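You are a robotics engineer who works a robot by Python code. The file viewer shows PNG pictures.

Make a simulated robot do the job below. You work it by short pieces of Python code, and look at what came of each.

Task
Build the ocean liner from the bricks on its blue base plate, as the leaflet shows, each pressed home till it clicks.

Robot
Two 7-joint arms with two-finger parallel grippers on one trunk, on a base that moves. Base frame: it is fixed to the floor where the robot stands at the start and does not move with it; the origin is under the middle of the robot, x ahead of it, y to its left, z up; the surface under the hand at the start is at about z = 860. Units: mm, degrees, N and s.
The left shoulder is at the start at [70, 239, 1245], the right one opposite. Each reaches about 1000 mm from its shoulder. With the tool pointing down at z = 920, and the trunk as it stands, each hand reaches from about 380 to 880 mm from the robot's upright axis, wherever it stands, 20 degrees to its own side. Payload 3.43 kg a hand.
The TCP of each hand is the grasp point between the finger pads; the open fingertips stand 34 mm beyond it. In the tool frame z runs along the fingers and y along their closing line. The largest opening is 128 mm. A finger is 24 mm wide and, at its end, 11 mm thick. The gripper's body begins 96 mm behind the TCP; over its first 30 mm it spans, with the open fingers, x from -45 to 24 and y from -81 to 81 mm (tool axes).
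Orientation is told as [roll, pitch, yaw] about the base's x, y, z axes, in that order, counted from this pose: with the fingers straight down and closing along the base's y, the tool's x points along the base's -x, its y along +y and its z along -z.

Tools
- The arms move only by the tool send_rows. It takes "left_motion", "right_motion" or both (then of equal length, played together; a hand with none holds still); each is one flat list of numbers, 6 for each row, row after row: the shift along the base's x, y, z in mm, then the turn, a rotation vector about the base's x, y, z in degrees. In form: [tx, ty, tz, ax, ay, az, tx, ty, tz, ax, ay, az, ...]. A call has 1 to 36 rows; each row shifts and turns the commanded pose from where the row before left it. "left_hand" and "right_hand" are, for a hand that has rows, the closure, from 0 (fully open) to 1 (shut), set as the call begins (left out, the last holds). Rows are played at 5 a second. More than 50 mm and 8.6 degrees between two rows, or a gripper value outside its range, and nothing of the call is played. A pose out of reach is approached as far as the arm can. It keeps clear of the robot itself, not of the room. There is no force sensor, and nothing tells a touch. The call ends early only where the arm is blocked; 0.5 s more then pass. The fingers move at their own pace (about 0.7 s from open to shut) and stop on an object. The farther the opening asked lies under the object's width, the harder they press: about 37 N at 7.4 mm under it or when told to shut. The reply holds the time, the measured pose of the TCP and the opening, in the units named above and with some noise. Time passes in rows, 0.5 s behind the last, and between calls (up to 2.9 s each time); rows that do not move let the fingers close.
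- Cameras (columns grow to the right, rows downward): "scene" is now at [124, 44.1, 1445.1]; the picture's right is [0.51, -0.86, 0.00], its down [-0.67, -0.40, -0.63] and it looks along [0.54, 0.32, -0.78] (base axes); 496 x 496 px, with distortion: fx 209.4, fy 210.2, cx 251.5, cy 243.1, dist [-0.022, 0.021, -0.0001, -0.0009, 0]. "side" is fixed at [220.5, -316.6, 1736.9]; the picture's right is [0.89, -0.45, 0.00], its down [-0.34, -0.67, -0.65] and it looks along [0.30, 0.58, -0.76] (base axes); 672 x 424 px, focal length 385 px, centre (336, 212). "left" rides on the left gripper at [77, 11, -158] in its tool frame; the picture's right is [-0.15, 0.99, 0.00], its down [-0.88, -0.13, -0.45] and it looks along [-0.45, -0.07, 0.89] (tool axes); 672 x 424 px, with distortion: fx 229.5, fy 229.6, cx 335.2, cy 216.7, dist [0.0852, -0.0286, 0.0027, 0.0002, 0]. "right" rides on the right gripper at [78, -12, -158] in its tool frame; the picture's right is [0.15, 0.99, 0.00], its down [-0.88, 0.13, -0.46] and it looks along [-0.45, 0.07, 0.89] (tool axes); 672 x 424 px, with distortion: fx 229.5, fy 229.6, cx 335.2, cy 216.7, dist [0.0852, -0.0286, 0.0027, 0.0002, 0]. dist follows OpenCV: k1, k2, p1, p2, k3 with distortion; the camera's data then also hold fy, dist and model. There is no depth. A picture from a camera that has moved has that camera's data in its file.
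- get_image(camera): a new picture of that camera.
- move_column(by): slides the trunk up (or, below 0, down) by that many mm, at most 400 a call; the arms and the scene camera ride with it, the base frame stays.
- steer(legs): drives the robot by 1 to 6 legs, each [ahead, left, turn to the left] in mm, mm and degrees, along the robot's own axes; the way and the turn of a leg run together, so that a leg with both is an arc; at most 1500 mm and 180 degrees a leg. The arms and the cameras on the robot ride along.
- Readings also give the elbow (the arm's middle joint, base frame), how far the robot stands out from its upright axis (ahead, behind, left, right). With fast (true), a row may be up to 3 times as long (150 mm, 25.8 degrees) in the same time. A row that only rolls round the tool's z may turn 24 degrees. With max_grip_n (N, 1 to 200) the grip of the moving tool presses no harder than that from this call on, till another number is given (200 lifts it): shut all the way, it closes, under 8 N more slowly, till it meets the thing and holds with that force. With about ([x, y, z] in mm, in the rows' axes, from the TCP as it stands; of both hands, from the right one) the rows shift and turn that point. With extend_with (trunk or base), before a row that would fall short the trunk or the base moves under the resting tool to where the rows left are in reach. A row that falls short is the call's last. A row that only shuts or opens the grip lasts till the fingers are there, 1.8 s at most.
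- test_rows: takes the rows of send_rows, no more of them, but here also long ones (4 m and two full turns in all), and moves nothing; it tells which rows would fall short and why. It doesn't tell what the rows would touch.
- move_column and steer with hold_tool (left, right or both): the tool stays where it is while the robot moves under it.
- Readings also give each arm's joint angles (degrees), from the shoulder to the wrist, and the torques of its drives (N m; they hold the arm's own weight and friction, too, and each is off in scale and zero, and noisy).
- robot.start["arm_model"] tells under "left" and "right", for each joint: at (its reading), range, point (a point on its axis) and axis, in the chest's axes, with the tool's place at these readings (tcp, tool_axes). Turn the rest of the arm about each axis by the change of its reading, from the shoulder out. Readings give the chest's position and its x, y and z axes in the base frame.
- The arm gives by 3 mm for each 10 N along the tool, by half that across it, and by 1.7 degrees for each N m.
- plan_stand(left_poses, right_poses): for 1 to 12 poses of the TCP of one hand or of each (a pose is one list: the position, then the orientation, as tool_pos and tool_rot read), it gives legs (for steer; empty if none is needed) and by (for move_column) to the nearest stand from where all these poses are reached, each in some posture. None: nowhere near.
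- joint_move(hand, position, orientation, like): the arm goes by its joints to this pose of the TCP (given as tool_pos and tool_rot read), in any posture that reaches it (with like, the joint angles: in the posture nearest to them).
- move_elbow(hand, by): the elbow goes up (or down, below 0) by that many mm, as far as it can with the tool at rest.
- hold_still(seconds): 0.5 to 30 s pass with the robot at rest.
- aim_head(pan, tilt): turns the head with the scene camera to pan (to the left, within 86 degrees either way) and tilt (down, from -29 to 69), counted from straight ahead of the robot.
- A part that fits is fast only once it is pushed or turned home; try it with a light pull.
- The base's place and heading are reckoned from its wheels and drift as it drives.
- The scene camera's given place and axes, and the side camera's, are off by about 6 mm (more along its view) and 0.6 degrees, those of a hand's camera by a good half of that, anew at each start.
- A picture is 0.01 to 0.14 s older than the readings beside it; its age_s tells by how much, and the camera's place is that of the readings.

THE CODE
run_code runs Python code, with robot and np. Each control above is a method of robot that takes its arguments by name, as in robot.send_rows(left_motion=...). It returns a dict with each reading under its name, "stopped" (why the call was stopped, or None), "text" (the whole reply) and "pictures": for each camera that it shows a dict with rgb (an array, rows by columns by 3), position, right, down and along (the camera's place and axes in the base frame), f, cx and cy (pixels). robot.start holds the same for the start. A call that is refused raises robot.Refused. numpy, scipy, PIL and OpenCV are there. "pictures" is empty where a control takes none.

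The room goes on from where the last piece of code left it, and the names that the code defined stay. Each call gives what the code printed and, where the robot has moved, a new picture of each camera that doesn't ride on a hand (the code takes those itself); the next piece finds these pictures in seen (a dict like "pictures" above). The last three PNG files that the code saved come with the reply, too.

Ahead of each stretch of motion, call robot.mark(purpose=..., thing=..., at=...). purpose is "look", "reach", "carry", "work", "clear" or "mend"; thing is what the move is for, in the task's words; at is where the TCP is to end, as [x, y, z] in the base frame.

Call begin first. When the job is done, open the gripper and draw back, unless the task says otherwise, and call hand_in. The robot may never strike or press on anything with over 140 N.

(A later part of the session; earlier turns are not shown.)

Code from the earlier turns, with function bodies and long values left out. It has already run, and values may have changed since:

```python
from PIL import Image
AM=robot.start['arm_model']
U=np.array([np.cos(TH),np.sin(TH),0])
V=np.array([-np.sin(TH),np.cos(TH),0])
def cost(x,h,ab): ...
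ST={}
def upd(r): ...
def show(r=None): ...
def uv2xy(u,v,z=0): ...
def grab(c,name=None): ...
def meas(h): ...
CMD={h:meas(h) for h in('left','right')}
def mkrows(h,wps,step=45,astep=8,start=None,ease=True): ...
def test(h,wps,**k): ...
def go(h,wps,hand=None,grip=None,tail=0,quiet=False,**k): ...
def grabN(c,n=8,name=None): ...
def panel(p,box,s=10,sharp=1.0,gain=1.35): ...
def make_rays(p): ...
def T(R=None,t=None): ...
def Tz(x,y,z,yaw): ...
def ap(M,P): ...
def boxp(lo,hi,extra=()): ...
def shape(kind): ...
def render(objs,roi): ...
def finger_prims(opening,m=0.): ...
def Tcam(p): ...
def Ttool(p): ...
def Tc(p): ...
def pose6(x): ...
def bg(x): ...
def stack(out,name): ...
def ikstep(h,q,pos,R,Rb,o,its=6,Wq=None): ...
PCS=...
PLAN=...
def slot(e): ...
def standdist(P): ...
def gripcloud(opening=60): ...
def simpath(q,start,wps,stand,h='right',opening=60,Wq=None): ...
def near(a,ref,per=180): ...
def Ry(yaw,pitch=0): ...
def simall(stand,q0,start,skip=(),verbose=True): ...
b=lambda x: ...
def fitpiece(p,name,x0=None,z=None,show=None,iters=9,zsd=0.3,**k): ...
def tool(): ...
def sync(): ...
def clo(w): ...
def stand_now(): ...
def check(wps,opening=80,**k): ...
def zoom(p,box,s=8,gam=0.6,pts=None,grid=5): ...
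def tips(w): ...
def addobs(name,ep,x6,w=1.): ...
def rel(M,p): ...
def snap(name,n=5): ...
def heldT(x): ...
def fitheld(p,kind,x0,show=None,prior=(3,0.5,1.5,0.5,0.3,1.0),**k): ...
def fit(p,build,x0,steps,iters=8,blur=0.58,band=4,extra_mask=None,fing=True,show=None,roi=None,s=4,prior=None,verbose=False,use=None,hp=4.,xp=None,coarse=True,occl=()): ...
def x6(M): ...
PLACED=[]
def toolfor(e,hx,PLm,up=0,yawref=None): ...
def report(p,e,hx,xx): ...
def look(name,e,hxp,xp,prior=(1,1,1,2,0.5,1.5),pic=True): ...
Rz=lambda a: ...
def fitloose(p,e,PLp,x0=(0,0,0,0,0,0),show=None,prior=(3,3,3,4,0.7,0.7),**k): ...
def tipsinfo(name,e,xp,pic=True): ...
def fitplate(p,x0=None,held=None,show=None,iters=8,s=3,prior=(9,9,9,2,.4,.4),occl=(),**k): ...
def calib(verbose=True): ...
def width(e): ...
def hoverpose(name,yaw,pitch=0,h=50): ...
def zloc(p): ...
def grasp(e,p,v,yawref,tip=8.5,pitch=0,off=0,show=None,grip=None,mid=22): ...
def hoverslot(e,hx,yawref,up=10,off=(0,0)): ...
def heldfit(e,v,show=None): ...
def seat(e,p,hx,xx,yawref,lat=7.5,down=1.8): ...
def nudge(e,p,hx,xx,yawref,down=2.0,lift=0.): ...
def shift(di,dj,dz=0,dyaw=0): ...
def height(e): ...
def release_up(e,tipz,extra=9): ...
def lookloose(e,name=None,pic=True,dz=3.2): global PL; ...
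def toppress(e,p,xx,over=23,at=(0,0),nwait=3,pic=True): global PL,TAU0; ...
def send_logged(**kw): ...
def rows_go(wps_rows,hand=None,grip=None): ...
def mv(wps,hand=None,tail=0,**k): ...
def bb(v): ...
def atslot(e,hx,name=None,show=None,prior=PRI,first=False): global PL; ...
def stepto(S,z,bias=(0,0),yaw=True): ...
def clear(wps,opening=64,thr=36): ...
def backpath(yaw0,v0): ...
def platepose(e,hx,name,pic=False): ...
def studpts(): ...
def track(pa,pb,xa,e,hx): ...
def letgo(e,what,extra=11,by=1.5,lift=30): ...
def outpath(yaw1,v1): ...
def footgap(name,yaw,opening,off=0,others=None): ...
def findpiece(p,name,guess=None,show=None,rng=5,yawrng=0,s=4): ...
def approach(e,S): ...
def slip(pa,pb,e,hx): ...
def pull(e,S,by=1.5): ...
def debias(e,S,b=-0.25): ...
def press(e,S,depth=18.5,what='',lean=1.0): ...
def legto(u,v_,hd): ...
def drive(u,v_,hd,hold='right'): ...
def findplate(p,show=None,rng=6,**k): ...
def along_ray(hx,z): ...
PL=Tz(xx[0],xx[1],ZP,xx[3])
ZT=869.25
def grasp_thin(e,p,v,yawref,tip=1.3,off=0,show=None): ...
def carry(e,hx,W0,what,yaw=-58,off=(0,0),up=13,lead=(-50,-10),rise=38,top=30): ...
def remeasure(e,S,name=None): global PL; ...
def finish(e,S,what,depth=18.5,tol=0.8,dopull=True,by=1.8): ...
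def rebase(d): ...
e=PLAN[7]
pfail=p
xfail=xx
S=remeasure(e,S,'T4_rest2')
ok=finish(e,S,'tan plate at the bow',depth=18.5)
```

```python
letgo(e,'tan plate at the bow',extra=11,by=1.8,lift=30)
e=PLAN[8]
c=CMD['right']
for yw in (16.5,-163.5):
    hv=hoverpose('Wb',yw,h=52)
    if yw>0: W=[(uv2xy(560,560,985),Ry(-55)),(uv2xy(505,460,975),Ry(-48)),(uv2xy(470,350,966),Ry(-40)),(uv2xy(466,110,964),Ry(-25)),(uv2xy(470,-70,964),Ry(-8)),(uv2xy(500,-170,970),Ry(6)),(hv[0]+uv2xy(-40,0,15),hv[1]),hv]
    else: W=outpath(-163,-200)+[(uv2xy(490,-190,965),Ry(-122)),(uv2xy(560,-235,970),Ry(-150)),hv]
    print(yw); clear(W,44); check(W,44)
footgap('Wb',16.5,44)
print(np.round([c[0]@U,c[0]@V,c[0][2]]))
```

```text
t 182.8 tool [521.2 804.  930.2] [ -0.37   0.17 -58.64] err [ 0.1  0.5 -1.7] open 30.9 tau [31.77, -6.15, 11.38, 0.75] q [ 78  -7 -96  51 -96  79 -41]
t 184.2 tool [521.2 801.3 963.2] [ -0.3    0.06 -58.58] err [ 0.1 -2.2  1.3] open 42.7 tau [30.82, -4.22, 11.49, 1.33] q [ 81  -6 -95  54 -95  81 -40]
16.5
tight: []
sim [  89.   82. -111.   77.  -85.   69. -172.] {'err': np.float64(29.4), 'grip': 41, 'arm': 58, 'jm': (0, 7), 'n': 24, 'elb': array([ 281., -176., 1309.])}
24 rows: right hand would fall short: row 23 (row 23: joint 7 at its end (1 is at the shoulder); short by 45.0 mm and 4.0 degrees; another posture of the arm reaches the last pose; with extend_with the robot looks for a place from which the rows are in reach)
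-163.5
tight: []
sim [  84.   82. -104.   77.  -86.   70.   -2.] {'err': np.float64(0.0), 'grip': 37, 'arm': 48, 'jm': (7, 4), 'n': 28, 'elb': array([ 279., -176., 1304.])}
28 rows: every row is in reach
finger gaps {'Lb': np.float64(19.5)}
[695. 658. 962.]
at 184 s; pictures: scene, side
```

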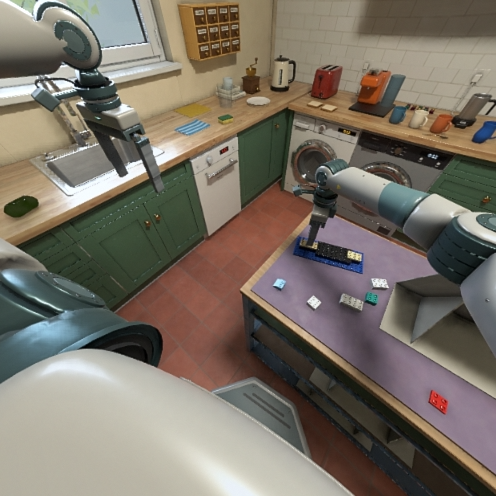

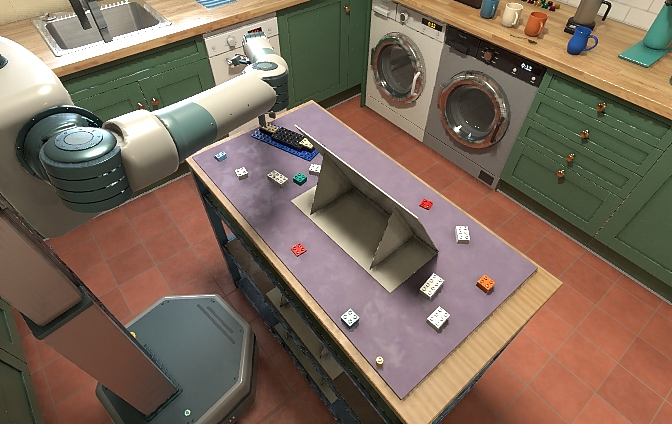

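```python
hv=hoverpose('Wb',-163.5,h=52)
robot.mark(purpose='reach',thing='white 2x3 brick',at=list(np.round(hv[0]-[0,0,43])))
W=outpath(-163,-200)+[(uv2xy(490,-190,965),Ry(-122)),(uv2xy(560,-235,970),Ry(-150)),hv]
mv(W,hand=clo(44),tail=1)
p=snap('Wb_hover'); out=[]
v=findpiece(p,'Wb',show=out,rng=7.5,yawrng=5); v2=findpiece(p,'Lb',show=out,rng=7.5,yawrng=5); stack(out,'p1.png'); Image.fromarray(p['rgb']).save('p2.png')
```

```text
t 191.0 tool [626.1 -56.9 953.2] [   0.28   -0.   -163.34] err [-1.4 -0.6 -2.1] open 43.7 tau [14.56, 5.47, 13.14, -0.27] q [  80   82 -100   77  -87   70   -1]
   elbow [ 278. -174. 1305.]
Wb [626.582 -58.655 869.568  16.65 ] [0.106 0.087 0.369 0.173] 27.3 moved [-1.  -2.3  0.2]
Lb [664.369  19.173 869.153  21.025] [0.021 0.026 0.109 0.04 ] 18.6 moved [-0.9 -2.5  0. ]
at 191 s; pictures: scene, side, p1.png, p2.png
```

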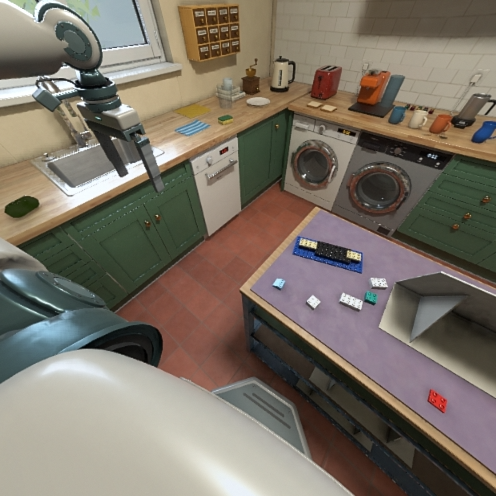

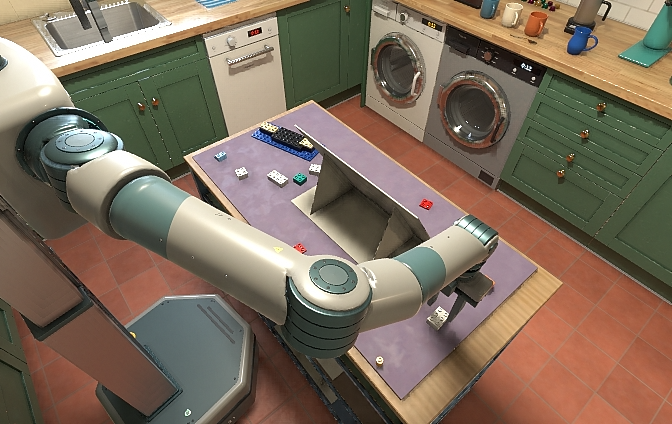

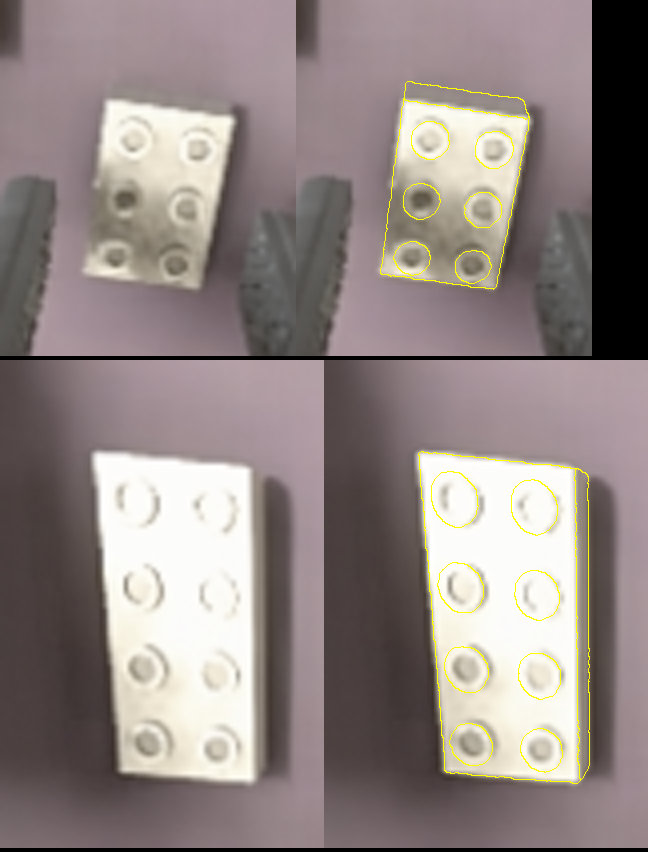

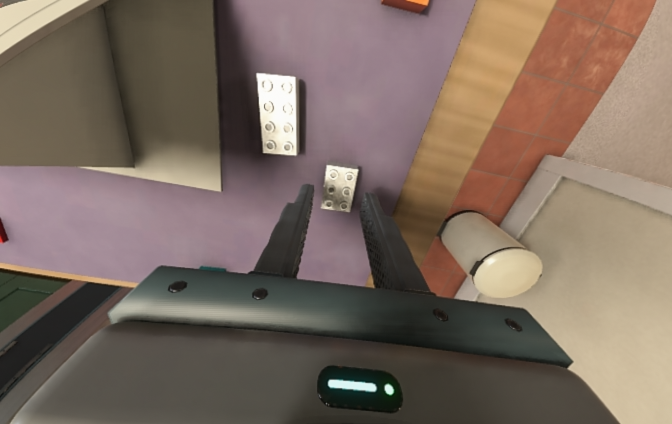

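```python
out=[]; hx=grasp(e,p,v,-163.5,tip=9,show=out); stack(out,'p1.png'); print(hx)
```

```text
t 192.1 tool [627.8 -58.8 915.2] [  -0.58    0.04 -163.43] err [-0.2 -0.7  0.6] open 43.7 tau [13.74, 4.38, 13.55, -2.12] q [  78   80 -105   73  -83   64   -4]
t 193.4 tool [628.  -58.7 914.9] [  -0.55    0.   -163.41] err [ 0.  -0.6  0.2] open 30.5 tau [13.18, 5.67, 12.54, -1.58] q [  78   80 -105   73  -83   64   -4]
held [   0.016   -0.045  -44.47  -180.097   -0.546    0.003] [0.13  0.072 0.355 0.195 0.02  0.02 ] 28.5
expected [   1.386   -0.1    -45.017 -179.943   -0.546    0.002]
[   0.016   -0.045  -44.47  -180.097   -0.546    0.003]
at 193 s; pictures: scene, side, p1.png
```

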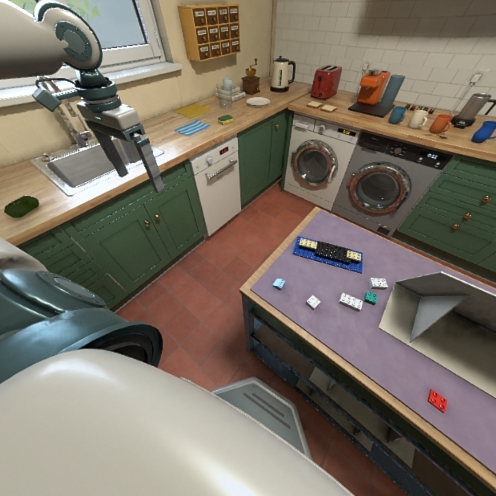

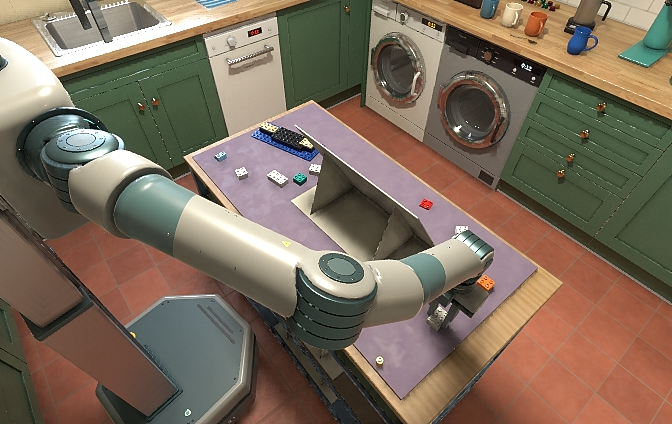

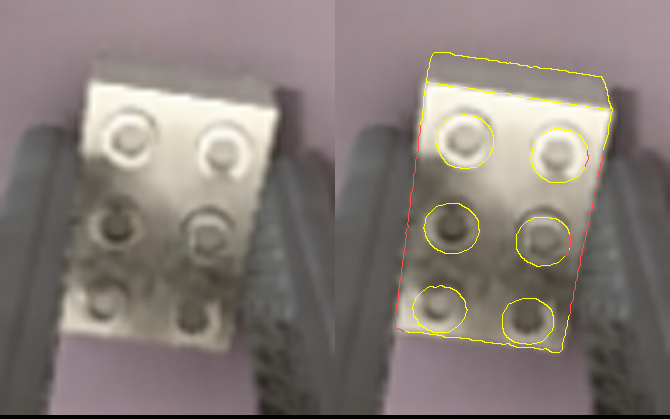

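```python
hx=along_ray(hx,-44.85)
W0=[(uv2xy(560,-235,970),Ry(-150)),(uv2xy(490,-190,968),Ry(-122))]+[(w[0]+[0,0,6],w[1]) for w in backpath(-163,-140)]
S=carry(e,hx,W0,'white 2x3 brick',yaw=-58,off=(4,0),up=13.5,lead=(-40,-10),rise=38,top=26)
```

```text
tight: []
sim [ 81.   4. -96.  56. -93.  80. -48.] {'err': np.float64(0.0), 'grip': 38, 'arm': 48, 'jm': (7, 4), 'n': 29, 'elb': array([ 557.,  285., 1253.])}
29 rows: every row is in reach
t 200.7 tool [595.6 716.4 951.3] [ -0.77  -0.13 -58.53] err [-0.3  1.1 -1.9] open 30.5 tau [33.37, -2.25, 11.49, 1.46] q [ 81   5 -96  57 -94  80 -47]
   elbow [ 558.  281. 1253.]
held [  -0.041    0.216  -44.639 -179.652   -0.545    0.002] [0.068 0.069 0.143 0.184 0.02  0.02 ] 32.4
plate [564.431 735.359 868.36  121.182   0.068   0.034] 26.2
piece against its seat: dx,dy,dz,yaw,roll,pitch [ 7.45 -0.35 12.63  0.41  0.15  0.1 ]
   along i, j, up: [ 7.45 -0.35 12.63] yaw 0.41 tool height 57.38
at 201 s; pictures: scene, side, p1.png
```

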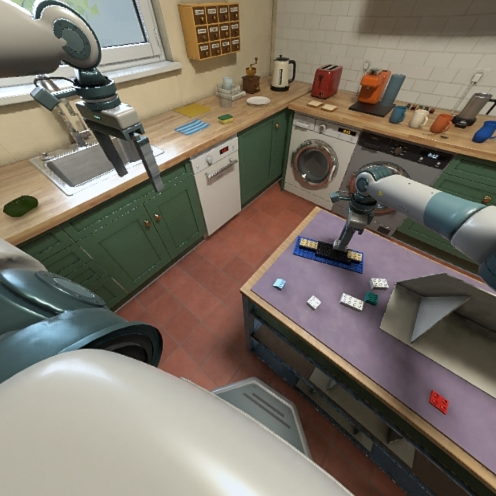

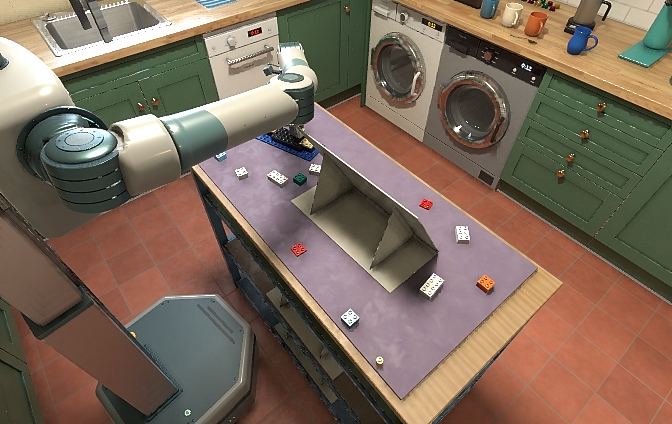

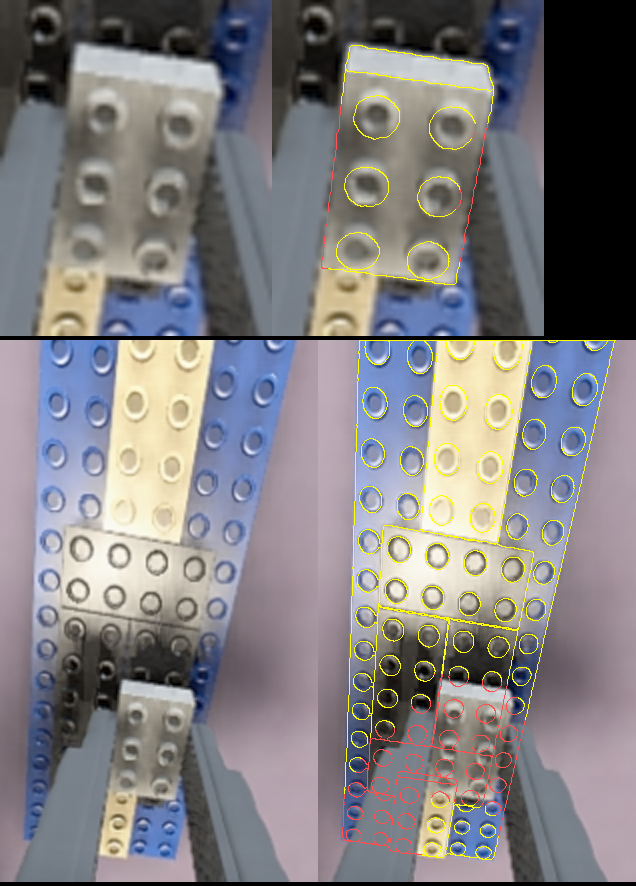

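```python
S=debias(e,S,0.0); print(S['d']); S=approach(e,S)
```

```text
[ 7.445 -0.279 12.634]
t 201.7 tool [597.7 709.7 945. ] [ -0.62  -0.09 -59.04] err [-1.2 -0.3 -2.2] open 30.5 tau [31.95, -3.07, 11.09, -0.37] q [ 80   5 -96  58 -94  79 -47]
plate [563.101 735.357 867.667 121.202   0.117   0.105] 27.4
plate [563.112 735.36  867.666 121.207   0.112   0.109] 27.4
   along i, j, up: [-0.07  0.27  6.95] yaw -0.12 tool height 51.7
t 202.4 tool [599.3 708.8 944.9] [ -0.42   0.11 -58.96] err [ 0.3 -1.3  2.6] open 30.5 tau [29.25, -1.39, 10.21, 1.12] q [ 80   5 -96  57 -94  79 -47]
plate [563.829 734.52  869.843 121.208   0.023   0.041] 26.1
plate [563.838 734.52  869.865 121.215   0.028   0.042] 26.1
   along i, j, up: [-0.38 -0.73  4.63] yaw -0.05 tool height 49.38
at 202 s; pictures: scene, side, p1.png
```

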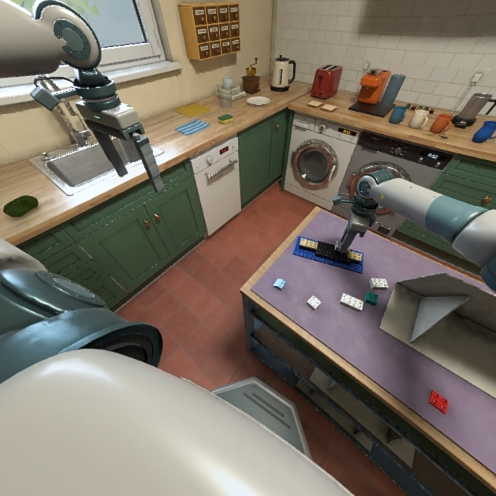

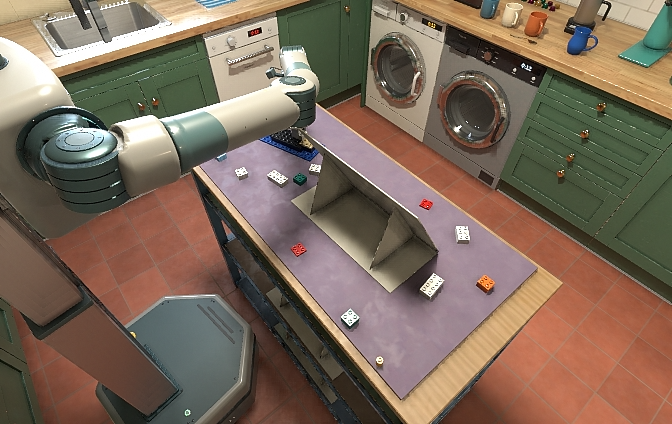

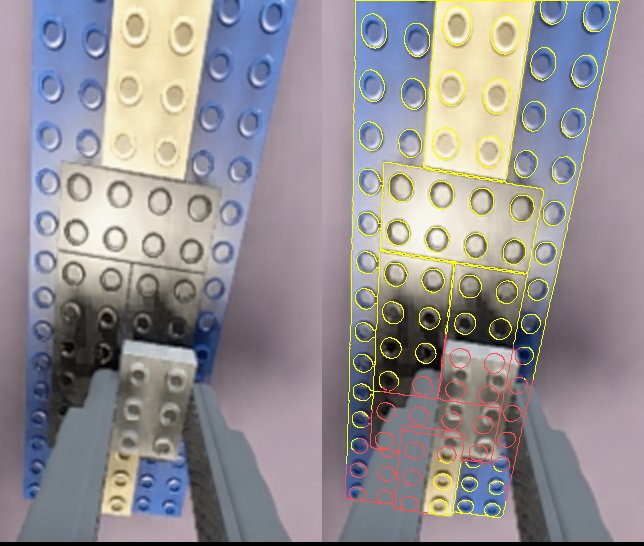

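```python
def nudge(e,S,gain=1.0,up=2.5,extra=0.0,bias=(0,0)):
    d=S['d']; di,dj=(bias[0]-d[0])*gain,(bias[1]-d[1])*gain
    rows_go([shift(di*0.7,dj*0.7,up),shift(di,dj,up*0.5),shift(di,dj,-extra)])
    return remeasure(e,S,e[0]+'_rest2')
S=nudge(e,S,gain=1.1)
```

```text
t 203.3 tool [598.  709.5 942.6] [ -0.46  -0.07 -58.92] err [-0.2 -0.6  0.3] open 30.5 tau [31.48, -2.02, 10.46, -0.29] q [ 80   5 -96  58 -94  79 -47]
plate [563.325 734.965 868.441 121.17    0.119   0.124] 26.7
plate [563.327 734.959 868.455 121.166   0.12    0.132] 26.7
   along i, j, up: [ 0.07 -0.06  3.75] yaw 0.04 tool height 48.5
at 203 s; pictures: scene, side, p1.png
```

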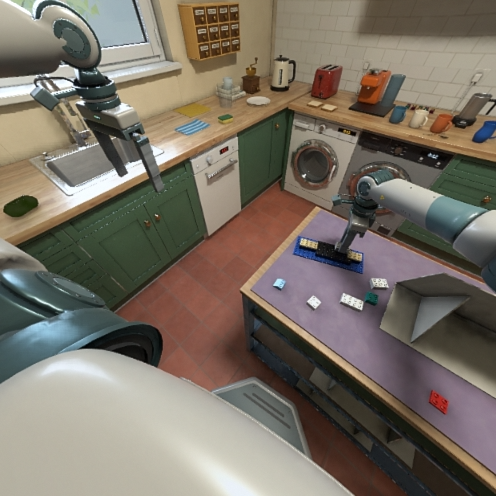

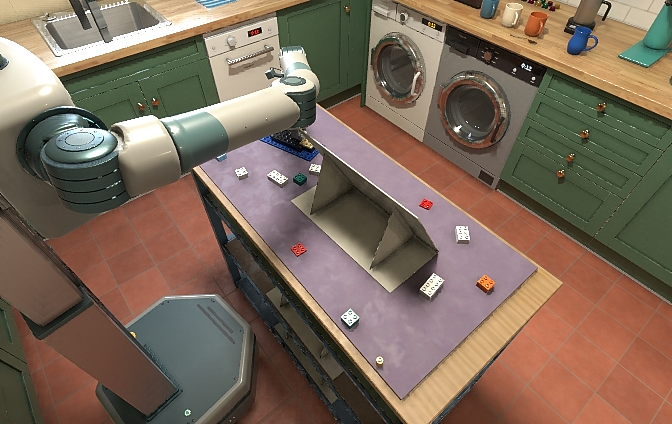

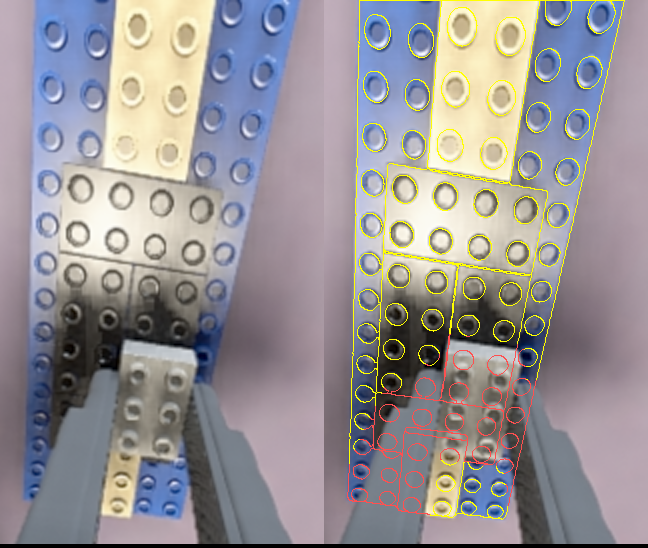

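```python
ok=finish(e,S,'white 2x3 brick',depth=18.0); print(ok)
```

```text
t 204.3 tool [597.3 710.7 939.6] [ -0.49   0.06 -58.85] err [-0.9  0.7 15.4] open 30.5 tau [13.55, -4.99, 1.02, 0.14] q [ 80   5 -96  56 -94  79 -48]
   track n 51 move [-0.02 -0.08 -3.35  0.11  0.02  0.04] rms px 0.11
   piece moved in the picture by [-0.06  0.05] px (1 mm of slip is 0.45 px down)
>>> dropped 3.35 now [ 0.06 -0.14  0.41] force about 32
t 205.4 tool [597.8 710.2 941.6] [ -0.48  -0.16 -59.02] err [-0.3  0.2 -1.6] open 30.5 tau [33.62, -2.3, 12.95, 1.34] q [ 80   5 -96  58 -94  79 -47]
   track n 51 move [-0.02 -0.07 -3.33  0.17 -0.01  0.04] rms px 0.11
   piece moved in the picture by [-0.01 -0.01] px (1 mm of slip is 0.45 px down)
>>> pull: hand rose by 2.0 and against the plate by 0.01
True
at 205 s; pictures: scene, side, p1.png
```

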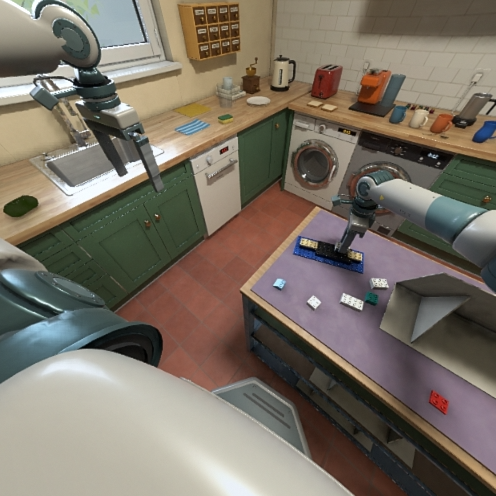

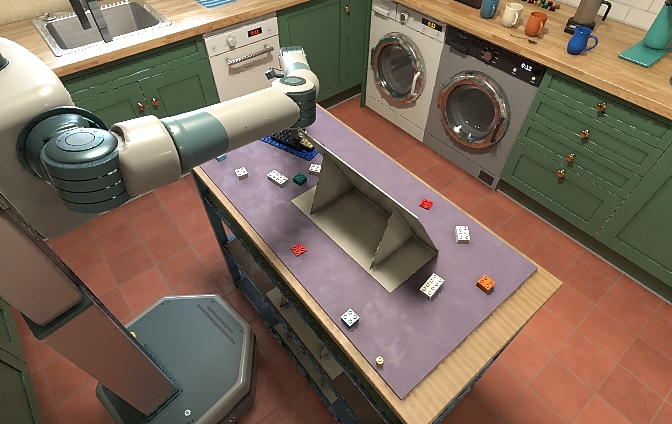

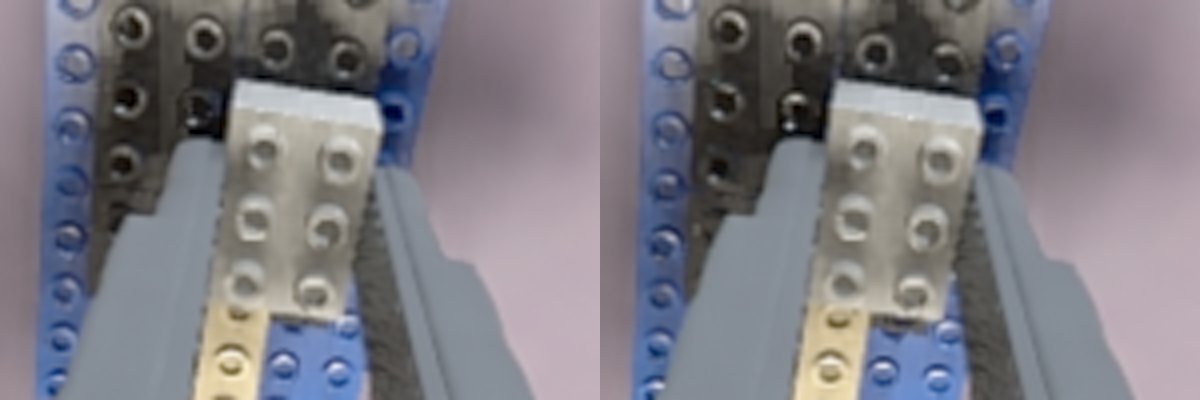

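```python
p=snap('Wb_done'); Image.fromarray(p['rgb']).save('p1.png')
k,x,y,hd=PCS['Wa']
for yaw in (hd-90,hd+90-360,hd):
  op=58 if yaw!=hd else 42
  for pitch in (-25,-20,-15,-10,0,10,15,20,25):
    R=Ry(yaw,pitch); P_=np.array([x,y,ZT+13])-34*R[:,2]; gc=gripcloud(op); d=standdist(gc@R.T+P_)
    print(round(yaw),pitch,round(d.min(),1),gc[d.argmin()].round(), 'lean uv',np.round([-R[:,2]@U,-R[:,2]@V],2))
```

```text
-133 -25 7.1 [-13.  49.   0.] lean uv [0.35 0.23]
-133 -20 4.3 [-13.  49.   0.] lean uv [0.29 0.19]
-133 -15 1.4 [-13.  49.   0.] lean uv [0.22 0.14]
-133 -10 1.1 [-13.  49.   0.] lean uv [0.15 0.09]
-133 0 1.4 [-13.  49. -16.] lean uv [0. 0.]
-133 10 0.4 [ -45.   32. -126.] lean uv [-0.15 -0.09]
-133 15 0.3 [ -29.   32. -126.] lean uv [-0.22 -0.14]
-133 20 0.2 [ -17.   37. -126.] lean uv [-0.29 -0.19]
-133 25 0.2 [  0.  49. -64.] lean uv [-0.35 -0.23]
-313 -25 0.2 [  0. -49. -64.] lean uv [-0.35 -0.23]
-313 -20 0.0 [  19.  -32. -143.] lean uv [-0.29 -0.19]
-313 -15 0.1 [  35.  -32. -143.] lean uv [-0.22 -0.14]
-313 -10 0.0 [  35.  -16. -126.] lean uv [-0.15 -0.09]
-313 0 0.1 [ 115.  -12. -200.] lean uv [0. 0.]
-313 10 1.1 [ 13. -49.   0.] lean uv [0.15 0.09]
-313 15 1.4 [ 13. -49.   0.] lean uv [0.22 0.14]
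-313 20 4.3 [ 13. -49.   0.] lean uv [0.29 0.19]
-313 25 7.1 [ 13. -49.   0.] lean uv [0.35 0.23]
-43 -25 30.0 [-45. -52. -96.] lean uv [-0.23  0.35]
-43 -20 18.4 [-45. -52. -96.] lean uv [-0.19  0.29]
-43 -15 5.5 [ -45.  -66. -126.] lean uv [-0.14  0.22]
-43 -10 2.0 [ -45.  -66. -111.] lean uv [-0.09  0.15]
-43 0 0.1 [-45. -66. -96.] lean uv [0. 0.]
-43 10 0.3 [-31. -66. -96.] lean uv [ 0.09 -0.15]
-43 15 0.1 [ 10. -52. -96.] lean uv [ 0.14 -0.22]
-43 20 0.1 [ 24. -52. -96.] lean uv [ 0.19 -0.29]
-43 25 0.5 [ -4. -66. -96.] lean uv [ 0.23 -0.35]
at 205 s; pictures: p1.png
```

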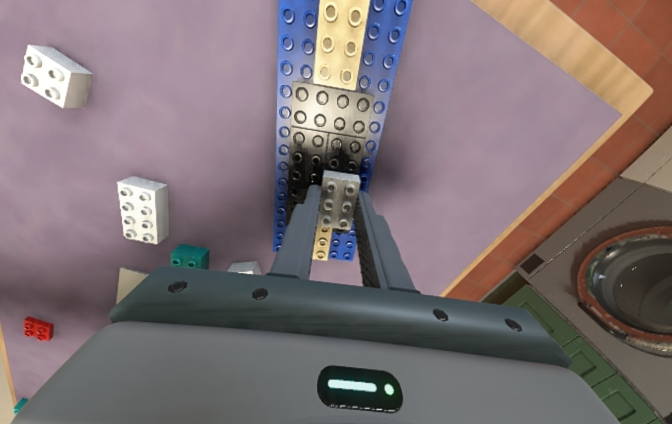

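```python
print({k:v for k,v in ST.items() if k not in('pictures','text')})
print(stand_now(), AM['right']['range'])
```

```text
{'stopped': None, 'time_s': 205.4, 'left_tool_pos': [104.7, 1103.8, 1226.7], 'left_tool_rot': [-0.1, 0.1, 21.1], 'left_opening': 128.2, 'left_joint angles': [12.8, 105.3, -2.7, 116.4, 108.0, -92.5, 24.8], 'left_joint torques': [6.31, 20.65, 10.13, -2.54, 0.07, 0.08, 0.11], 'left_elbow': [-237.2, 1093.8, 1439.8], 'right_tool_pos': [597.5, 710.5, 941.0], 'right_tool_rot': [-0.4, -0.2, -58.9], 'right_opening': 30.5, 'right_joint angles': [80.3, 5.4, -96.1, 57.7, -94.5, 79.1, -46.7], 'right_joint torques': [33.62, -2.3, 12.95, 1.34, 0.11, 0.01, 0.22], 'right_elbow': [474.2, 398.0, 1249.0], 'trunk travel left (down, up)': [-805.0, 135.0], 'robot x, y, heading': [-72.2, 448.6, 21.0], 'stands out': [788.0, 299.0, 736.0, 323.0], 'chest position': [-70.5, 457.4, 1323.3], 'chest axes': [[0.933, 0.3597, -0.0037], [-0.3597, 0.9331, -0.0021], [0.0027, 0.0033, 1.0]], 'head pan, tilt': [30.7, 50.7], 'arm_model': {'left': {'at': [12.75, 105.64, -3.5, 116.63, 107.83, -91.47, 24.73], 'range': [[-66.0, 170.0], [-23.0, 147.0], [-147.0, 147.0], [2.0, 144.0], [-164.0, 164.0], [-115.0, 115.0], [-172.0, 172.0]], 'point': [[65.6, 160.5, 1.0], [65.6, 236.7, 1.1], [57.8, 360.4, 35.2], [71.9, 649.5, 120.0], [182.4, 632.9, 133.4], [390.3, 537.5, 140.3], [390.7, 537.7, 85.3]], 'axis': [[0.0, -1.0, -0.0022], [0.9746, -0.0005, 0.2241], [0.0604, -0.9624, -0.2649], [0.1558, 0.2713, -0.9498], [-0.9085, 0.4169, -0.03], [-0.4169, -0.9089, -0.0055], [-0.0062, -0.0032, 1.0]], 'slides': [False, False, False, False, False, False, False], 'tcp': [391.8, 538.2, -95.7], 'tool_axes': [[-1.0, -0.0015, -0.0062], [-0.0015, 1.0, 0.0032], [0.0062, 0.0032, -1.0]]}, 'right': {'at': [96.84, 4.84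, -82.69, 68.56, -86.57, 99.69, -115.54], 'range': [[-66.0, 170.0], [-23.0, 147.0], [-147.0, 147.0], [2.0, 144.0], [-164.0, 164.0], [-115.0, 115.0], [-172.0, 172.0]], 'point': [[65.6, -166.1, 0.2], [65.6, -242.2, 0.1], [192.7, -253.1, 15.7], [491.5, -246.2, 56.9], [566.4, -164.9, 77.6], [663.5, 38.6, 117.4], [663.8, 38.7, 62.4]], 'axis': [[0.0, -1.0, -0.0022], [0.1227, 0.0022, -0.9924], [0.9889, -0.0847, 0.1221], [-0.1323, -0.1289, 0.9828], [0.4243, 0.8887, 0.1737], [-0.9021, 0.4315, -0.004], [0.0059, 0.0032, -1.0]], 'slides': [False, False, False, False, False, False, False], 'tcp': [664.9, 39.3, -118.6], 'tool_axes': [[-1.0, 0.0004, -0.0059], [0.0004, 1.0, 0.0032], [0.0059, 0.0032, -1.0]]}}, "right joints allow a turn about the tool's z of": [220.0, -120.0]}
(np.float64(42.00576547948641), np.float64(461.5388674280923), 21.0, np.float64(1320.3)) [[-66.0, 170.0], [-23.0, 147.0], [-147.0, 147.0], [2.0, 144.0], [-164.0, 164.0], [-115.0, 115.0], [-172.0, 172.0]]
at 205 s; pictures: none, as the robot has not moved
```

```python
def farout(yaw1,hv,z=972):
    return [(uv2xy(770,470,z+8),Ry(-55)),(uv2xy(805,320,z),Ry((-50*3+yaw1)/4)),(uv2xy(815,130,z),Ry((-50+yaw1)/2))]+([(uv2xy(835,-20,z),Ry(yaw1))] if hv[0]@V<-40 else [])+[hv]
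c=CMD['right']; c0=(c[0]+[0,0,32],c[1]); q0=np.array(ST['right_joint angles'])
def at_stand(st,q,start):
    s0=np.array(stand_now()); 
    for t in np.linspace(0,1,9)[1:]:
        s=s0+(np.array(st)-s0)*t; q,e1,e2=ikstep('right',q,start[0],start[1],Rz(s[2]),uv2xy(s[0],s[1],s[3]),8)
    return q,e1
hvC=hoverpose('Wc',-35,h=52); gC=hoverpose('Wc',-35,h=12)
e9=PLAN[9]; Mh=PL@slot(e9); sl9=(Mh[:3,3]+[0,0,46],Ry(-148.5))
res=[]
for hd in (21,28,35,42,48):
  for v_ in (260,300,340,380,420):
    st=(45,v_,hd,1322); q,e1=at_stand(st,q0,c0)
    W=farout(-35,hvC)+[gC]
    q1,end,i1=simpath(q,c0,W,st)
    q2,end2,i2=simpath(q1,end,W[-2::-1]+[(sl9[0]+[0,0,45],sl9[1]),sl9],st)
    print(hd,v_,round(e1,1),'|',i1['err'],i1['grip'],i1['arm'],i1['jm'],np.round(q1).astype(int),'|',i2['err'],i2['grip'],i2['arm'],i2['jm'],np.round(q2).astype(int))
```

```text
21 260 131.0 | 109.8 40 49 (0, 2) [  79   33  -98   40  -85   74 -117] | 162.0 42 23 (0, 2) [  77  -23 -100    2  -88   79   25]
21 300 95.0 | 1530.9 40 10 (0, 2) [-66 147  22  50 147 -52  51] | 809.7 42 -37 (0, 1) [-24 147 -27 120 164   7 172]
21 340 0.0 | 0.0 40 23 (6, 2) [  76   34  -92   28  -87   75 -130] | 0.0 42 23 (14, 2) [ 79  -9 -96  44 -95  80  44]
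21 380 0.0 | 1.0 40 19 (8, 4) [  76   29  -91   10  -85   76 -144] | 3.2 42 19 (8, 4) [ 79  -2 -96  55 -95  79  48]
21 420 0.0 | 18.2 40 13 (0, 4) [  75   21  -90    2  -81   78 -161] | 719.5 42 -17 (0, 2) [  69    3  -76   62 -114   92   46]
28 260 13.8 | 32.4 40 58 (3, 2) [  77   47  -95   52  -88   73 -112] | 0.0 42 29 (10, 2) [ 79 -13 -96  31 -93  79  42]
28 300 0.0 | 0.0 40 50 (12, 2) [  76   48  -94   48  -87   73 -117] | 0.0 42 32 (19, 2) [ 79  -4 -95  47 -95  80  49]
28 340 0.0 | 0.0 40 38 (21, 2) [  76   49  -94   43  -86   73 -123] | 0.0 42 36 (26, 2) [ 79   3 -95  57 -96  80  52]
28 380 0.0 | 0.0 40 30 (28, 2) [  75   49  -93   36  -84   74 -130] | 0.0 42 30 (32, 2) [ 79   9 -96  65 -96  79  54]
28 420 0.0 | 0.0 40 26 (22, 4) [  74   47  -92   24  -82   75 -140] | 0.0 42 26 (22, 4) [ 80  14 -96  72 -97  79  55]
35 260 0.0 | 0.0 40 61 (18, 2) [  76   59  -95   60  -88   71 -109] | 0.0 42 37 (24, 2) [ 79   1 -95  49 -95  79  53]
35 300 0.0 | 0.0 40 65 (27, 2) [  75   60  -95   57  -86   71 -114] | 0.0 42 42 (30, 2) [ 79   7 -95  59 -96  79  56]
35 340 0.0 | 0.0 40 52 (34, 6) [  75   62  -95   52  -84   71 -120] | 0.0 42 45 (33, 6) [ 79  14 -95  67 -97  79  58]
35 380 0.0 | 0.0 40 42 (34, 6) [  74   62  -95   46  -82   71 -127] | 0.0 42 42 (33, 6) [ 79  19 -95  74 -97  79  60]
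35 420 0.0 | 0.0 40 37 (34, 6) [  73   61  -94   38  -80   72 -135] | 0.0 42 37 (33, 6) [ 80  25 -96  80 -98  79  60]
42 260 0.0 | 0.0 40 67 (32, 2) [  75   70  -97   66  -86   69 -107] | 0.0 42 46 (33, 6) [ 79  12 -95  61 -96  79  60]
42 300 0.0 | 0.0 40 71 (34, 6) [  74   72  -97   63  -84   68 -113] | 0.0 42 49 (33, 6) [ 79  19 -95  69 -97  79  62]
42 340 0.0 | 0.0 40 65 (34, 6) [  73   73  -97   58  -82   68 -119] | 0.0 42 53 (33, 6) [ 79  24 -95  76 -97  79  64]
42 380 0.0 | 0.0 40 56 (34, 6) [  73   73  -97   52  -79   68 -126] | 0.0 42 56 (33, 6) [ 79  30 -95  82 -98  78  64]
42 420 0.0 | 0.0 40 50 (35, 6) [  71   73  -97   45  -76   69 -133] | 0.0 42 50 (34, 6) [ 79  35 -96  88 -98  78  64]
48 260 0.0 | 0.0 40 74 (34, 6) [  74   79  -99   70  -84   66 -107] | 0.0 42 53 (33, 6) [ 79  22 -94  69 -96  79  64]
48 300 0.0 | 0.0 40 80 (34, 6) [  74   80 -100   66  -82   65 -113] | 0.0 42 58 (33, 6) [ 79  28 -95  77 -97  79  66]
48 340 0.0 | 0.0 40 76 (35, 6) [  73   81 -101   61  -79   65 -119] | 0.0 42 63 (33, 6) [ 79  33 -95  83 -98  78  67]
48 380 0.0 | 0.0 40 68 (35, 6) [  72   82 -101   56  -75   65 -126] | 0.0 42 66 (34, 6) [ 79  39 -95  88 -98  78  68]
48 420 0.0 | 0.0 40 64 (35, 6) [  71   81 -102   48  -70   65 -134] | 0.0 42 64 (34, 6) [ 79  44 -96  93 -99  77  67]
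at 205 s; pictures: none, as the robot has not moved
```

```python
ship=(PL@Tz(0,0,100))[:3,3]+[0,0,10]; ship=(ship,Ry(-58))
def trips():
    o={}
    o['Wc']=farout(-35,hoverpose('Wc',-35,h=52))+[hoverpose('Wc',-35,h=12)]
    o['Rb']=farout(-75,hoverpose('Rb',-75,h=52))+[hoverpose('Rb',-75,h=2)]
    o['Ra']=outpath(-80,170)+[hoverpose('Ra',-80,h=52),hoverpose('Ra',-80,h=2)]
    o['Gb']=outpath(-75,-50)+[hoverpose('Gb',-75,h=52),hoverpose('Gb',-75,h=9)]
    o['Y']=outpath(-60,-186)+[hoverpose('Y',-60,h=52),hoverpose('Y',-60,h=9)]
    o['Lb']=outpath(-163,-200)+[(uv2xy(490,-190,965),Ry(-122)),(uv2xy(570,-245,970),Ry(-170)),(uv2xy(640,-215,970),Ry(-225)),hoverpose('Lb',-249,-10,h=52),hoverpose('Lb',-249,-10,h=10)]
    o['Lbfar']=farout(-100,(uv2xy(830,-100,972),Ry(-120)))+[(uv2xy(760,-200,972),Ry(-180)),(uv2xy(680,-200,970),Ry(-235)),hoverpose('Lb',-249,-10,h=52),hoverpose('Lb',-249,-10,h=10)]
    o['S']=[hoverpose('S',-74,h=52),hoverpose('S',-74,h=9)]
    o['W2']=[hoverpose('W2',-88,h=52),hoverpose('W2',-88,h=9)]
    return o
TR_=trips()
for st in [(45,420,35,1322),(45,380,38,1322),(45,420,42,1322),(45,450,45,1322),(45,340,40,1322)]:
    q,e1=at_stand(st,q0,c0); q,_,_=simpath(q,c0,[ship],st); print(st)
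    for n,W in TR_.items():
        q1,end,i1=simpath(q,ship,W,st); print('   ',n,i1['err'],i1['grip'],i1['arm'],i1['jm'],np.round(q1).astype(int),i1['elb'])
```

```text
Traceback (most recent call last):
  File "code115", line 2, in <module>
    ship=(PL@Tz(0,0,100))[:3,3]+[0,0,10]; ship=(ship,Ry(-58))
             ~~^^^^^^^^^
TypeError: Tz() missing 1 required positional argument: 'yaw'
at 205 s; pictures: none, as the robot has not moved
```

```python
ship=(PL@Tz(0,0,110,0))[:3,3]; ship=(ship,Ry(-58))
def trips():
    o={}
    o['Wc']=farout(-35,hoverpose('Wc',-35,h=52))+[hoverpose('Wc',-35,h=12)]
    o['Rb']=farout(-75,hoverpose('Rb',-75,h=52))+[hoverpose('Rb',-75,h=2)]
    o['Ra']=outpath(-80,170)+[hoverpose('Ra',-80,h=52),hoverpose('Ra',-80,h=2)]
    o['Gb']=outpath(-75,-50)+[hoverpose('Gb',-75,h=52),hoverpose('Gb',-75,h=9)]
    o['Y']=outpath(-60,-186)+[hoverpose('Y',-60,h=52),hoverpose('Y',-60,h=9)]
    o['Lb']=outpath(-163,-200)+[(uv2xy(490,-190,965),Ry(-122)),(uv2xy(570,-245,970),Ry(-170)),(uv2xy(640,-215,970),Ry(-225)),hoverpose('Lb',-249,-10,h=52),hoverpose('Lb',-249,-10,h=10)]
    o['Lbfar']=farout(-100,(uv2xy(830,-100,972),Ry(-120)))+[(uv2xy(760,-200,972),Ry(-180)),(uv2xy(680,-200,970),Ry(-235)),hoverpose('Lb',-249,-10,h=52),hoverpose('Lb',-249,-10,h=10)]
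    o['S']=[hoverpose('S',-74,h=52),hoverpose('S',-74,h=9)]
    o['W2']=[hoverpose('W2',-88,h=52),hoverpose('W2',-88,h=9)]
    return o
TR_=trips()
for st in [(45,420,35,1322),(45,380,38,1322),(45,420,42,1322),(45,450,45,1322),(45,340,40,1322)]:
    q,e1=at_stand(st,q0,c0); q,_,_=simpath(q,c0,[ship],st); print(st)
    for n,W in TR_.items():
        q1,end,i1=simpath(q,ship,W,st); print('   ',n,i1['err'],i1['grip'],i1['arm'],i1['jm'],np.round(q1).astype(int),i1['elb'])
```

```text
(45, 420, 35, 1322)
    Wc 0.0 40 37 (34, 6) [  73   61  -94   38  -80   72 -135] [ 535.  -34. 1250.]
    Rb 0.0 40 39 (34, 6) [ 75  58 -95  57 -87  70 -72] [ 548.  -16. 1252.]
    Ra 17.1 49 43 (0, 4) [  71   79 -111  141 -124   70    4] [ 439. -132. 1275.]
    Gb 19.6 49 46 (0, 4) [  76  115 -116  126 -110   57  -54] [ 200. -211. 1343.]
    Y 19.7 49 46 (0, 4) [  79  122 -116  111  -98   55  -95] [ 144. -208. 1344.]
    Lb 19.2 35 44 (0, 4) [  77   92 -108   78  -71   61   82] [ 360. -178. 1309.]
    Lbfar 0.0 35 64 (34, 6) [  72   92 -104   78  -71   61   82] [ 361. -177. 1310.]
    S 0.0 171 19 (31, 2) [  76    8 -100   97 -105   80   20] [ 591.  344. 1215.]
    W2 0.0 139 -4 (27, 4) [  75   25 -101  116 -110   81   37] [ 610.  221. 1213.]
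(45, 380, 38, 1322)
    Wc 0.0 40 48 (34, 6) [  73   67  -96   49  -81   70 -126] [ 535.  -82. 1262.]
    Rb 0.0 40 45 (34, 6) [ 75  61 -96  62 -88  70 -66] [ 559.  -48. 1257.]
    Ra 34.3 49 39 (0, 4) [  71   76 -111  143 -126   71   12] [ 484. -136. 1267.]
    Gb 36.4 49 43 (0, 4) [  75  116 -117  131 -114   56  -46] [ 226. -242. 1348.]
    Y 36.8 49 43 (0, 4) [  77  125 -117  117 -102   53  -88] [ 156. -239. 1354.]
    Lb 35.6 35 39 (0, 4) [  77   96 -109   85  -74   59   88] [ 365. -212. 1315.]
    Lbfar 0.0 35 67 (34, 6) [  73   96 -105   85  -73   59   88] [ 367. -212. 1317.]
    S 0.0 171 21 (29, 2) [  76    6 -100   92 -104   80   20] [ 591.  344. 1217.]
    W2 0.0 139 -3 (30, 4) [  75   23 -101  113 -109   81   39] [ 619.  224. 1214.]
(45, 420, 42, 1322)
    Wc 0.0 40 50 (35, 6) [  71   73  -97   45  -76   69 -133] [ 539.  -42. 1267.]
    Rb 0.0 40 52 (35, 6) [ 74  69 -97  63 -85  68 -70] [ 555.  -23. 1267.]
    Ra 55.4 49 41 (0, 4) [  69   89 -113  144 -128   66    5] [ 449. -123. 1295.]
    Gb 56.0 49 44 (0, 4) [  72  123 -117  126 -109   50  -56] [ 214. -189. 1373.]
    Y 56.5 49 44 (0, 4) [  74  130 -119  110  -94   48  -99] [ 166. -185. 1373.]
    Lb 56.6 35 42 (0, 4) [  70  101 -106   79  -66   57   78] [ 375. -162. 1331.]
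    Lbfar 0.0 35 64 (35, 6) [  73  101 -109   79  -67   58   78] [ 372. -163. 1326.]
    S 0.0 171 20 (33, 6) [  76   16 -100  103 -106   80   25] [ 618.  353. 1215.]
    W2 0.0 139 -4 (22, 4) [  74   33 -101  121 -112   81   41] [ 634.  230. 1213.]
(45, 450, 45, 1322)
    Wc 0.0 40 55 (32, 7) [  69   76  -99   39  -69   68 -140] [ 547.   -4. 1268.]
    Rb 0.0 40 57 (35, 6) [ 73  75 -99  62 -82  66 -75] [ 553.    1. 1275.]
    Ra 70.7 49 45 (0, 4) [  68   98 -115  143 -129   61    0] [ 421. -106. 1320.]
    Gb 71.3 49 46 (0, 4) [  69  128 -119  121 -104   45  -64] [ 216. -146. 1392.]
    Y 71.6 49 46 (0, 4) [  73  132 -121  103  -87   45 -108] [ 179. -145. 1384.]
    Lb 70.5 35 44 (0, 4) [  62  103 -106   73  -56   55   68] [ 392. -119. 1346.]
    Lbfar 0.0 35 60 (35, 3) [  72  104 -112   73  -61   57   70] [ 381. -123. 1333.]
    S 0.0 171 25 (32, 4) [  75   24 -100  110 -108   80   28] [ 635.  360. 1215.]
    W2 0.0 139 -3 (16, 4) [  73   40 -101  127 -114   81   43] [ 641.  234. 1215.]
(45, 340, 40, 1322)
    Wc 0.0 40 62 (34, 6) [  74   70  -97   57  -83   69 -119] [ 539. -121. 1268.]
    Rb 0.0 40 49 (34, 6) [ 75  62 -96  66 -89  69 -60] [ 571.  -75. 1259.]
    Ra 40.5 49 36 (0, 4) [  71   71 -111  144 -126   73   19] [ 524. -135. 1256.]
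    Gb 47.2 49 41 (0, 4) [  74  114 -118  136 -119   57  -37] [ 257. -274. 1347.]
    Y 47.6 49 40 (0, 4) [  76  126 -119  123 -106   53  -80] [ 170. -274. 1360.]
    Lb 48.1 35 38 (0, 4) [  79   98 -110   91  -77   58   95] [ 372. -246. 1317.]
    Lbfar 0.0 35 67 (34, 6) [  74   98 -106   91  -77   57   95] [ 374. -246. 1321.]
    S 0.0 171 24 (27, 2) [  77    4  -99   86 -103   79   19] [ 583.  342. 1219.]
    W2 0.0 139 -2 (33, 6) [  76   20 -100  108 -108   80   39] [ 621.  226. 1215.]
at 205 s; pictures: none, as the robot has not moved
```

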